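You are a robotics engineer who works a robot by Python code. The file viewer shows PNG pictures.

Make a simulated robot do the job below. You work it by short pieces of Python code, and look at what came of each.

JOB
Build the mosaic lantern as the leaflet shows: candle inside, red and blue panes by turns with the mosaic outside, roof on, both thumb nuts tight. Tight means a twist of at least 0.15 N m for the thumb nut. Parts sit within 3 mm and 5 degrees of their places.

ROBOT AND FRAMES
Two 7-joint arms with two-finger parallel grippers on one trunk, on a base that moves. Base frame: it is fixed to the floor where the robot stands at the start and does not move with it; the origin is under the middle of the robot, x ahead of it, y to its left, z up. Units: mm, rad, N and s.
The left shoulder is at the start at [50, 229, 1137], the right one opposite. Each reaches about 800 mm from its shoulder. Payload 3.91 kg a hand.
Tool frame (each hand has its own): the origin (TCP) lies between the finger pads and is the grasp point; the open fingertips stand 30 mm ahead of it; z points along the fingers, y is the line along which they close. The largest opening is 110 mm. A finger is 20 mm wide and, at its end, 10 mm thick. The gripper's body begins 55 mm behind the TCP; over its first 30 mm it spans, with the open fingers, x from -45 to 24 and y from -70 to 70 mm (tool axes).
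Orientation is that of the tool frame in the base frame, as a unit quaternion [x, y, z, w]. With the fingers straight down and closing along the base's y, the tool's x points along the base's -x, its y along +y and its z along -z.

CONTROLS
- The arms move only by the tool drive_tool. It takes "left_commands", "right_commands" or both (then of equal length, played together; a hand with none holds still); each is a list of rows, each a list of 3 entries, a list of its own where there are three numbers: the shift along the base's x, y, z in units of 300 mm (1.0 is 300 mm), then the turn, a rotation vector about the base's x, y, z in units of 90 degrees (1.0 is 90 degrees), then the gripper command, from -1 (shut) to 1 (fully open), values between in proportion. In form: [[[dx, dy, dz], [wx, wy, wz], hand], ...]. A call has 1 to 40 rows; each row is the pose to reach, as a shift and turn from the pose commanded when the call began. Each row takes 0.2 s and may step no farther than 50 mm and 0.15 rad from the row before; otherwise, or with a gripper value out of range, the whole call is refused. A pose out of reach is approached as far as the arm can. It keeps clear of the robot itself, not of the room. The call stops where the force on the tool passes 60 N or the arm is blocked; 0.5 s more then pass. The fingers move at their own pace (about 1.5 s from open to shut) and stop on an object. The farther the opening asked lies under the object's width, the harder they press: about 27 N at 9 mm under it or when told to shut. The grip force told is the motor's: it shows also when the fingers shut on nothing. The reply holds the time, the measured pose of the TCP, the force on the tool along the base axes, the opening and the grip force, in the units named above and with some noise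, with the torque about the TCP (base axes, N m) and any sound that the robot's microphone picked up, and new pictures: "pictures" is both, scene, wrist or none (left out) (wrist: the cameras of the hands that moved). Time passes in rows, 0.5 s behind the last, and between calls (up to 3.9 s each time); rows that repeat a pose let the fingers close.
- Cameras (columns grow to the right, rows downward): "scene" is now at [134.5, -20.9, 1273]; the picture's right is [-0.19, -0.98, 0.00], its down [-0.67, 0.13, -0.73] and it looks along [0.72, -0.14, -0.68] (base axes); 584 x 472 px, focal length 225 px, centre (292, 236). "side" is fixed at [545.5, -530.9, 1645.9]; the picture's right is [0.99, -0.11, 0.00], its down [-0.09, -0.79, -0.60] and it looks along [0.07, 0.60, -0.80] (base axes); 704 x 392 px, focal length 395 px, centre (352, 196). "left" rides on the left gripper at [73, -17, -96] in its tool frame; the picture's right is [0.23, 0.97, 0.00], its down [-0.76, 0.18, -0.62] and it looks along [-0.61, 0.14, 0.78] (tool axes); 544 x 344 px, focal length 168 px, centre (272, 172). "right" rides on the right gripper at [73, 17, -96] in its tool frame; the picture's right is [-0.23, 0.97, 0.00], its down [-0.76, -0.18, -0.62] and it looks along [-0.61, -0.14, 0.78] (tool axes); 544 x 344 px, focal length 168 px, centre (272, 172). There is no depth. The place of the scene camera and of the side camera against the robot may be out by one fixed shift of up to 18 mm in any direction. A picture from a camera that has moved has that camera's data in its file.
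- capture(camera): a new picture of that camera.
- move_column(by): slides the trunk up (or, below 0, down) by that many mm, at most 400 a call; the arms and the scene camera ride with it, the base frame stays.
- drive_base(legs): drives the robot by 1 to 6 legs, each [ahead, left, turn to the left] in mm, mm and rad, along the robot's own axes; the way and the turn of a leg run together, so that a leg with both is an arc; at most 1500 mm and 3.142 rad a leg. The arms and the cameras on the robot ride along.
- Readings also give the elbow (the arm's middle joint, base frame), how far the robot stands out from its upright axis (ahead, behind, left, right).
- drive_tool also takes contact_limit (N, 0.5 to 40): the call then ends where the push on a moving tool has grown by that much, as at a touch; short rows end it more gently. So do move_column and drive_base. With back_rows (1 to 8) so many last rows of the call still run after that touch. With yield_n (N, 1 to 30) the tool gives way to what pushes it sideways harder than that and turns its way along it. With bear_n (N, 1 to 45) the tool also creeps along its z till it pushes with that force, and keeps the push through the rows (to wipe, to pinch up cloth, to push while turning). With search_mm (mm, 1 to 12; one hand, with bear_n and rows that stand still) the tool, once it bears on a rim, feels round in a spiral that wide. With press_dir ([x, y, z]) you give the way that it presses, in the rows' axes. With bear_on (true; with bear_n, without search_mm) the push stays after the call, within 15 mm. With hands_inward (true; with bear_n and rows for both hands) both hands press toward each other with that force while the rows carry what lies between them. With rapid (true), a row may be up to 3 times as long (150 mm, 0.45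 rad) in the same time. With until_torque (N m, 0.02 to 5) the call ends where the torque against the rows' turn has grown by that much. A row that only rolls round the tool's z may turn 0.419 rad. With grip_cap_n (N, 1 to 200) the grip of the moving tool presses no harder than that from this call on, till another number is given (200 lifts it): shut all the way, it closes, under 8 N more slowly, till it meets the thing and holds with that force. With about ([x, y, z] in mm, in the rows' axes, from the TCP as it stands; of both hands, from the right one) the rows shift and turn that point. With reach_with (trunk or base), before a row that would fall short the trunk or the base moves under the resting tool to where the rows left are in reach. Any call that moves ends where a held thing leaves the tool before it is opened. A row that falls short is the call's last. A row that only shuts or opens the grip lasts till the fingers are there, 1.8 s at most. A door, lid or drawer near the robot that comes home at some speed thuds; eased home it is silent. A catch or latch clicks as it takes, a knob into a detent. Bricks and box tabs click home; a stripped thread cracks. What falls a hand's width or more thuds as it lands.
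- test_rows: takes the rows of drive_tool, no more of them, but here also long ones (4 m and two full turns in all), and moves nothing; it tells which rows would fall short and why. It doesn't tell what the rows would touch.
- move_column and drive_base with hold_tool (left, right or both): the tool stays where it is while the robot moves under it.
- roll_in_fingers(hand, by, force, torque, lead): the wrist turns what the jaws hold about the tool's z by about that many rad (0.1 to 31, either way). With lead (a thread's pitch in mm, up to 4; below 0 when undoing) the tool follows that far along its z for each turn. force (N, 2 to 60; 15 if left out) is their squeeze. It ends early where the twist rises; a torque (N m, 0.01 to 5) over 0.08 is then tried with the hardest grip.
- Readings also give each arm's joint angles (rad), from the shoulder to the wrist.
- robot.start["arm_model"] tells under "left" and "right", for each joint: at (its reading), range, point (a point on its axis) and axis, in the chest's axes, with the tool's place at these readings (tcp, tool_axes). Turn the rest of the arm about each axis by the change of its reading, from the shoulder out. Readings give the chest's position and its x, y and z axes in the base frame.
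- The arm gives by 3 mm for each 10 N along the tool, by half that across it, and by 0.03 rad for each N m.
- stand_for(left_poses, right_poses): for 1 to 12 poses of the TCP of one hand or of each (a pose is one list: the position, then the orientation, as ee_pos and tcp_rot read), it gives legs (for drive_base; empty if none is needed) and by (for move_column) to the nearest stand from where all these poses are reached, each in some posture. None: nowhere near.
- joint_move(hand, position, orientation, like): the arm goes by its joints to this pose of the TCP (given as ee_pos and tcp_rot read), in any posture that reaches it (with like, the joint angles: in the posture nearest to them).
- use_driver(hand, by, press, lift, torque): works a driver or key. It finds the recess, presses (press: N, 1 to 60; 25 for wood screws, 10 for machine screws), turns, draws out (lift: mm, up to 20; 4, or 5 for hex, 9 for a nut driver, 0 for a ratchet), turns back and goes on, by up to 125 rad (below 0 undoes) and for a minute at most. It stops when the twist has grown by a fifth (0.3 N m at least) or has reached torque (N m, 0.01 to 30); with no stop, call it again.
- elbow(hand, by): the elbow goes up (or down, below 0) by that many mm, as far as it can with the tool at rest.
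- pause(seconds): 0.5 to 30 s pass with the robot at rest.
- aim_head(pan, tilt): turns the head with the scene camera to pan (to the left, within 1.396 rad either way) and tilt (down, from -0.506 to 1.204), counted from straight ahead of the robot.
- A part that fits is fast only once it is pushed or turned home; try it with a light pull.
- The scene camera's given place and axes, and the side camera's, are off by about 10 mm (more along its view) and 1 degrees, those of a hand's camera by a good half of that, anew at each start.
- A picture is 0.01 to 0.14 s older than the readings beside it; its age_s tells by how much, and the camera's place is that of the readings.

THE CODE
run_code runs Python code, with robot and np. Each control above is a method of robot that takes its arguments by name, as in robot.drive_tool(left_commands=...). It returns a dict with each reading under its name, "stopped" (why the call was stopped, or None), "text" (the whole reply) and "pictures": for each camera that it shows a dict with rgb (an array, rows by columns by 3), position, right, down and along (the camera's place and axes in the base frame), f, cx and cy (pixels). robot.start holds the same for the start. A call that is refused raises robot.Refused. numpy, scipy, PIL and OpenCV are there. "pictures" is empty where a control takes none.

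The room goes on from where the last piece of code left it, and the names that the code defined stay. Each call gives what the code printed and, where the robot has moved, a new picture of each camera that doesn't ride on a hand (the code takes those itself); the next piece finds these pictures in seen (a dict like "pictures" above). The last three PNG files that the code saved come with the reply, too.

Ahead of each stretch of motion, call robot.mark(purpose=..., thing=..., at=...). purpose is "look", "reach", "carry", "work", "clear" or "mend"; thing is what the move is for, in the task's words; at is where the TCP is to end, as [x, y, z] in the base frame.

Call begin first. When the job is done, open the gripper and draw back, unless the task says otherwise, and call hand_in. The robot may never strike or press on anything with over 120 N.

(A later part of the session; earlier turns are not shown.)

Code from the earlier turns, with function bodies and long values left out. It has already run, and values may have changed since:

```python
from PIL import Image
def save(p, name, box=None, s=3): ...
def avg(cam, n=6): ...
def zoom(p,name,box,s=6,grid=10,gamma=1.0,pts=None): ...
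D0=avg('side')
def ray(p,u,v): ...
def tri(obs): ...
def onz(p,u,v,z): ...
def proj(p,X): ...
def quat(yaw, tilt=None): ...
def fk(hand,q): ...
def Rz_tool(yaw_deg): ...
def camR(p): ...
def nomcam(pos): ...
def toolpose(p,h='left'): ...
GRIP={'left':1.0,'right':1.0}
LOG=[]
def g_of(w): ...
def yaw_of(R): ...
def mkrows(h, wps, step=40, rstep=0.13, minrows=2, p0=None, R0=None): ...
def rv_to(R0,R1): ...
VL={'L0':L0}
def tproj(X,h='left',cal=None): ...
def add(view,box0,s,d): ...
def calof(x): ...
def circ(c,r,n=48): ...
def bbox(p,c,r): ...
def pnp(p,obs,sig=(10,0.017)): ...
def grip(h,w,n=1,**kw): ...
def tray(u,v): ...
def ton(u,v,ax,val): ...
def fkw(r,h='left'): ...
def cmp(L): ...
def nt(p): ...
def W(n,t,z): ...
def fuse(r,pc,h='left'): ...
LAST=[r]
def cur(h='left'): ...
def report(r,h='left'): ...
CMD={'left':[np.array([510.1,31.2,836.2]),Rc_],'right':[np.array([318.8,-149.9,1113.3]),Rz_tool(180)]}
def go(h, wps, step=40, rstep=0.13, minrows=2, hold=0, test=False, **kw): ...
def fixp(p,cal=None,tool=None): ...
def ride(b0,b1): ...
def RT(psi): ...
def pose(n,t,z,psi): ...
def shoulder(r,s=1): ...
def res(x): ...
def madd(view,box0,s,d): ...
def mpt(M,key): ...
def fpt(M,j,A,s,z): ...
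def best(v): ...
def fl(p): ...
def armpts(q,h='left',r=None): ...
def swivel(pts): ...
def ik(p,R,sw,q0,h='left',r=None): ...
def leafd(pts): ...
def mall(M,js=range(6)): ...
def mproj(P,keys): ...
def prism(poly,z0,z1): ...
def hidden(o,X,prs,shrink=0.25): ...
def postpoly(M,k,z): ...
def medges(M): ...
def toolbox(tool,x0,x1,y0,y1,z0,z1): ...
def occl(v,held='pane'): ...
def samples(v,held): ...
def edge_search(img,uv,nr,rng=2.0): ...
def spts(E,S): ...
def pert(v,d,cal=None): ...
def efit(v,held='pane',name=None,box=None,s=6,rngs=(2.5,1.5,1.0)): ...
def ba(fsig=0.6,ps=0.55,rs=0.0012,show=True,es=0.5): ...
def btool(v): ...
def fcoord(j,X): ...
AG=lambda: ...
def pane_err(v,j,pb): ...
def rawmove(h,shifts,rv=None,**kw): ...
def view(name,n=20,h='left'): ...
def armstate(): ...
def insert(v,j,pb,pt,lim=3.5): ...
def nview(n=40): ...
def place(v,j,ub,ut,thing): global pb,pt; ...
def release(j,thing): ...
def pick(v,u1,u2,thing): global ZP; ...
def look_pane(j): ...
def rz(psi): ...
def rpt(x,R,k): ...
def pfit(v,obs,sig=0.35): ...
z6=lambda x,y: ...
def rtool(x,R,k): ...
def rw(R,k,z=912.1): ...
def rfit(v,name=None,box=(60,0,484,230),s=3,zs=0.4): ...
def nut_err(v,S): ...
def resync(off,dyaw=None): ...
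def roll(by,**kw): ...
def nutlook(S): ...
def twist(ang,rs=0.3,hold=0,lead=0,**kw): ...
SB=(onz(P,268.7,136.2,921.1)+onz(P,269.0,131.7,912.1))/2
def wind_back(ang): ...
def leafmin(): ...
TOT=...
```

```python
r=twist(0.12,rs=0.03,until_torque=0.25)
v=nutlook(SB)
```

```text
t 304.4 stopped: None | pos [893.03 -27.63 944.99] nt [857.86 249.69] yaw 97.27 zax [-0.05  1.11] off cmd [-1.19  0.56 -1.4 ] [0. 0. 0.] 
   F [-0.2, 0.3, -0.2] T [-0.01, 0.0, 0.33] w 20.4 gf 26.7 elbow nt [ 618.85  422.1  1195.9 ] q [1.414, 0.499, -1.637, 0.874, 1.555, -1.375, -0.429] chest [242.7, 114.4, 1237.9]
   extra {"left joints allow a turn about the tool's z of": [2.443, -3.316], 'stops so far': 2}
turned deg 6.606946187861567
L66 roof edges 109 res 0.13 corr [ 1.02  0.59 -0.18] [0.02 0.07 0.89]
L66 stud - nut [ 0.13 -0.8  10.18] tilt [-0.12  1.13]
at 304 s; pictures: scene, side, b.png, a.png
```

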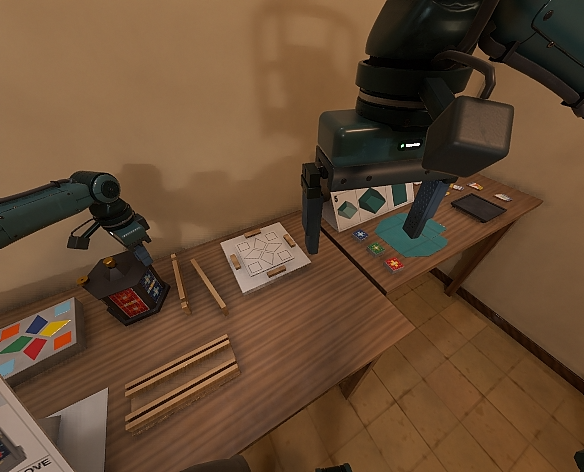

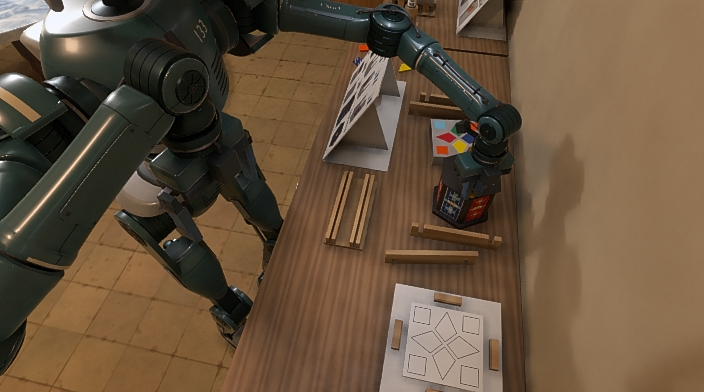

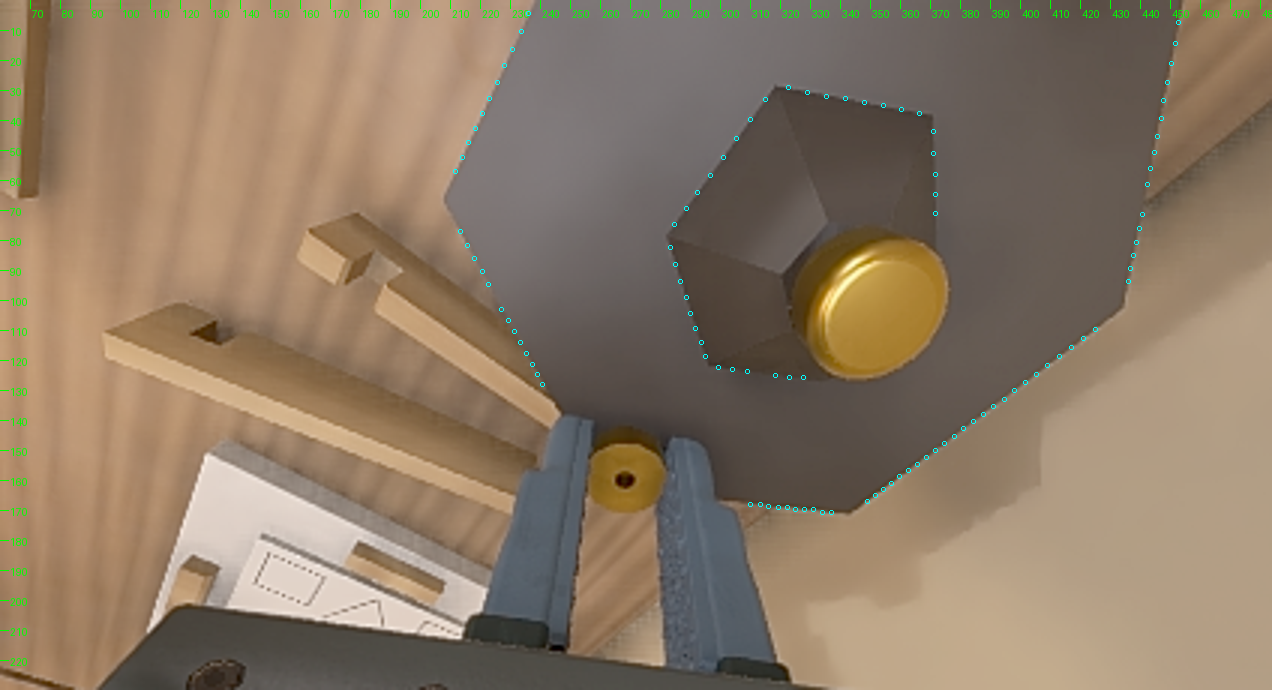

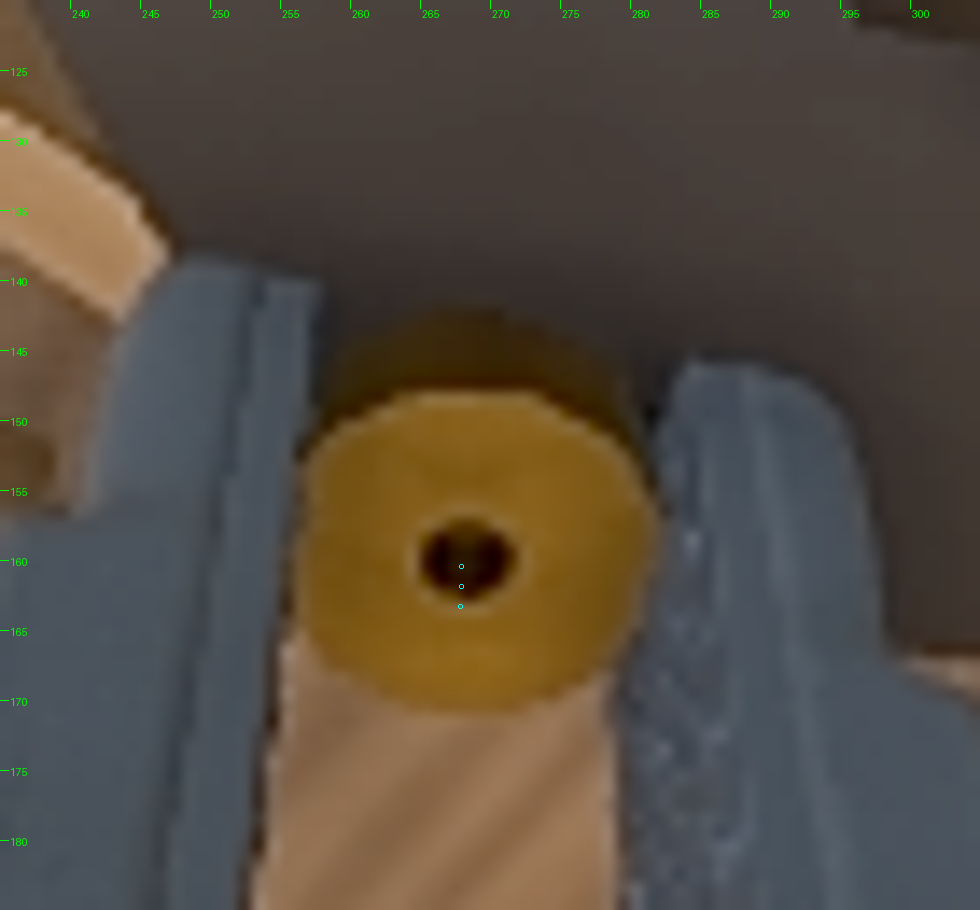

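```python
robot.mark(purpose='clear',thing='thumb nut',at=fl(W(680,220,1090)))
r=grip('left',36)
CMD['left']=[cur()[0]+[0,0,1],cur()[1]];c=CMD['left'][0].copy()
wp=[(c+[0,0,30],None,None),(W(835,243,1015),RT(120),50),(W(680,220,1090),RT(160),110)]
r=go('left',wp);armstate()
v=nview(30);Dn=avg('side',30);Sn=avg('scene',30)
zoom(VL[v],'a.png',(200,80,420,230),5,gamma=0.65)
zoom(Dn,'b.png',(410,125,520,240),9,gamma=0.6)
Image.fromarray(np.clip(np.abs(Dn['rgb'].astype(int)-D0['rgb'].astype(int))*3,0,255).astype(np.uint8)).crop((220,0,540,392)).resize((960,1176)).save('c.png')
print([ (e[1]['t'],k,e[1][k]) for e in LOG for k in e[1] if any(w in k for w in ('sound','heard','leant','crack','thud','click'))])
```

```text
t 304.9 stopped: None | pos [893.06 -27.84 944.87] nt [857.95 249.49] yaw 96.81 zax [-0.19  1.75] off cmd [-1.16  0.35 -1.52] [ 0.64  0.14 -8.05] 
   F [-1.0, 0.5, -0.5] T [-0.02, 0.01, 0.0] w 35.2 gf 0.0 elbow nt [ 618.85  422.1  1195.9 ] q [1.414, 0.499, -1.637, 0.874, 1.555, -1.375, -0.438] chest [242.8, 114.4, 1237.9]
   extra {'left_mean force': [-0.16, -0.05, -0.24], 'right_mean force': [0.02, -0.08, 0.04], "left joints allow a turn about the tool's z of": [2.443, -3.316], 'stops so far': 2}
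t 307.3 stopped: None | pos [ 714.66   -0.7  1089.67] nt [679.9  220.17] yaw 141.90 zax [1.7  4.67] off cmd [-0.04  0.19 -0.33] [ 4.68 -1.69 -1.71] 
   F [1.0, -0.2, 0.2] T [-0.01, -0.01, 0.01] w 110.1 gf 0.1 elbow nt [ 600.01  509.55 1265.4 ] q [1.693, 0.787, -1.597, 1.834, 1.669, -1.611, 1.016] chest [243.8, 115.2, 1238.7]
   extra {"left joints allow a turn about the tool's z of": [4.014, -1.92], 'stops so far': 2}
swivel 2 leaflet dist [226.44 226.8 ]
[(218.1, 'the left forearm leant on something, up to 13 N', '')]
at 307 s; pictures: scene, side, a.png, b.png, c.png
```

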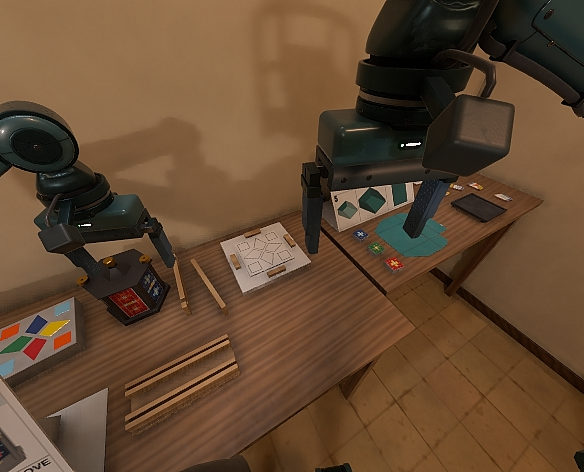

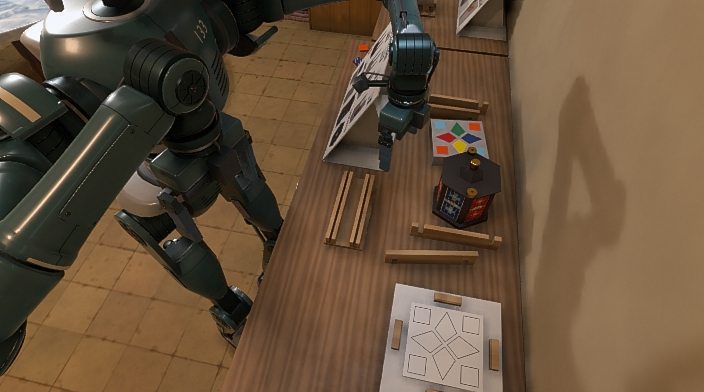

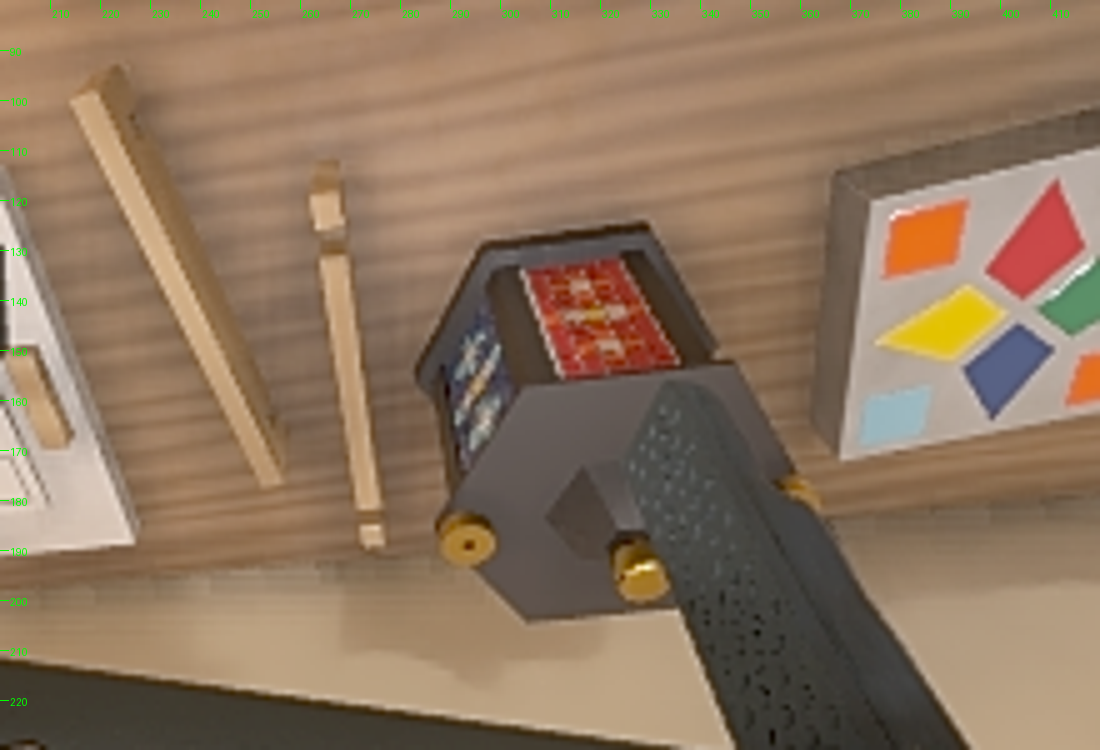

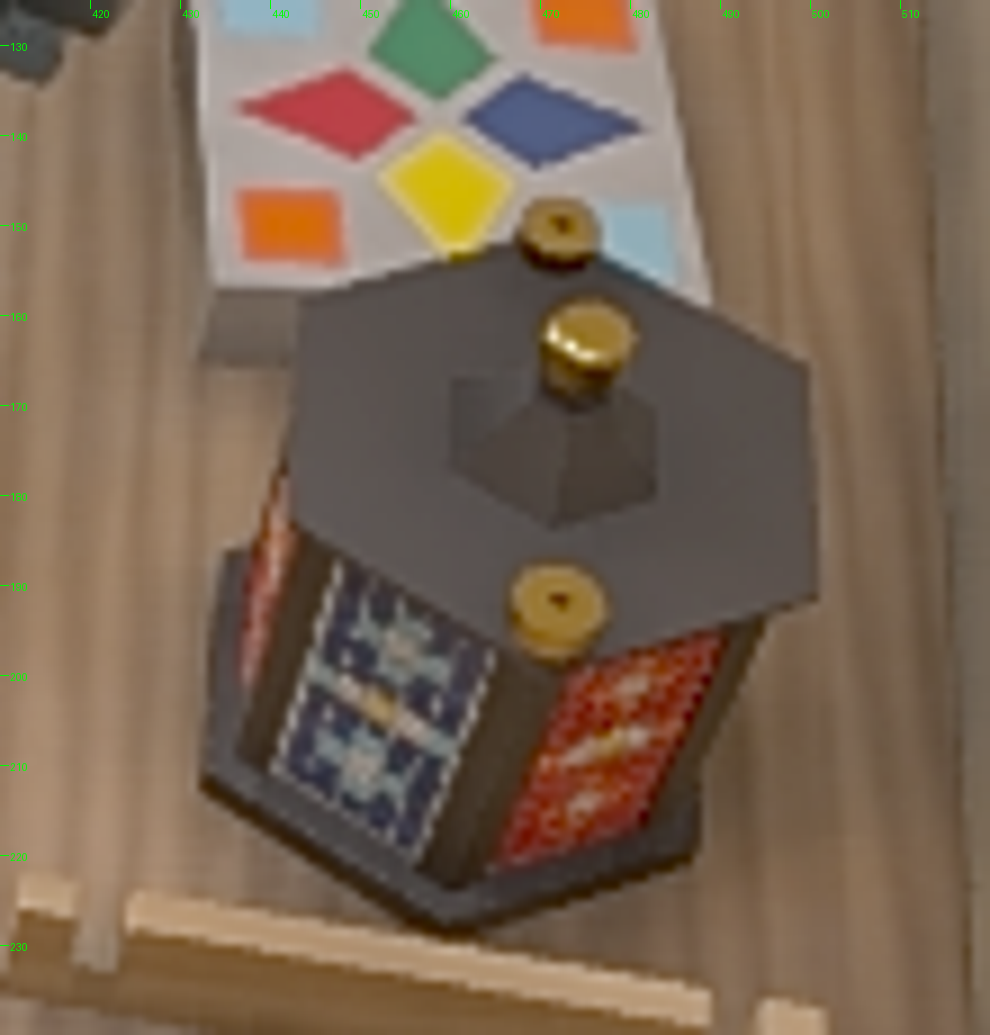

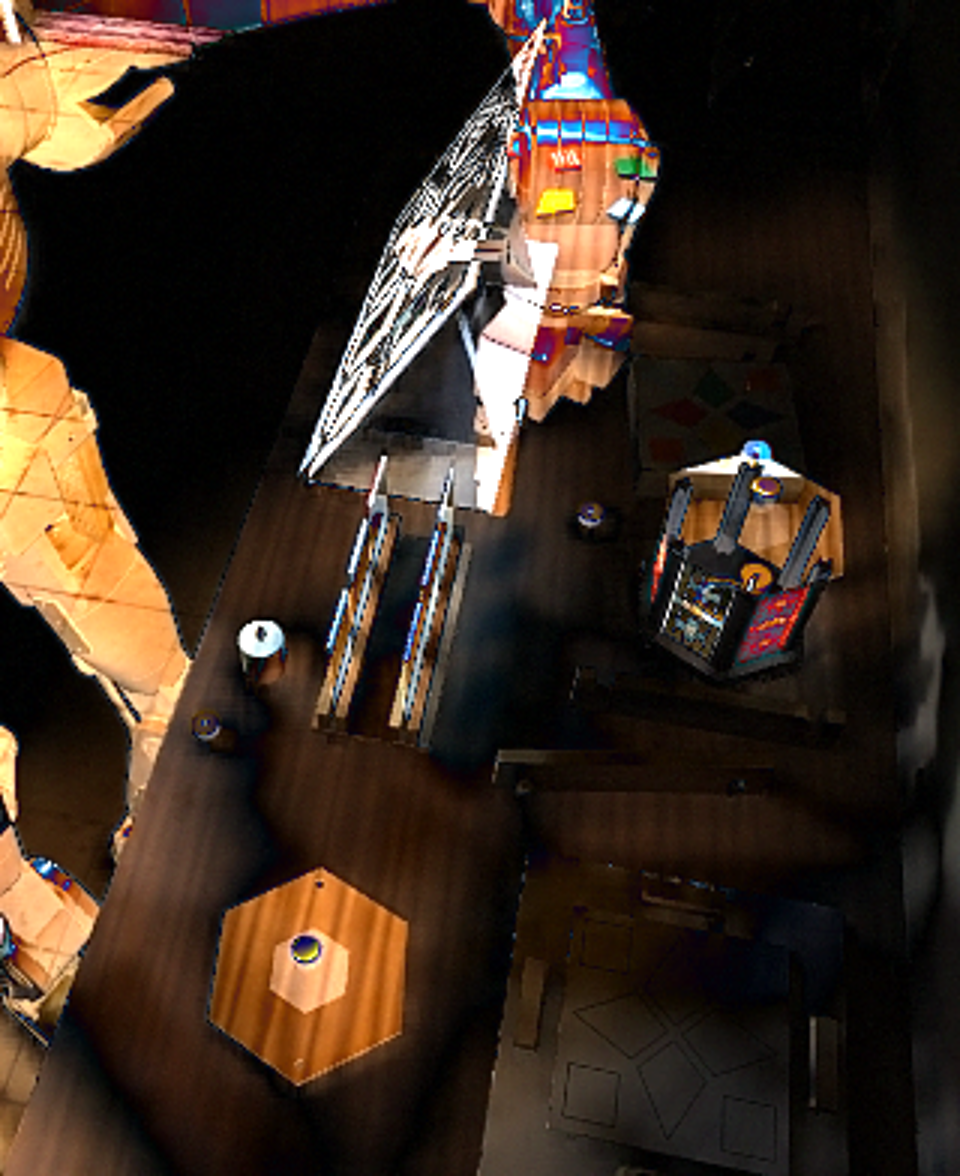

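Request:
hand_in()

```text
Handed in.
```

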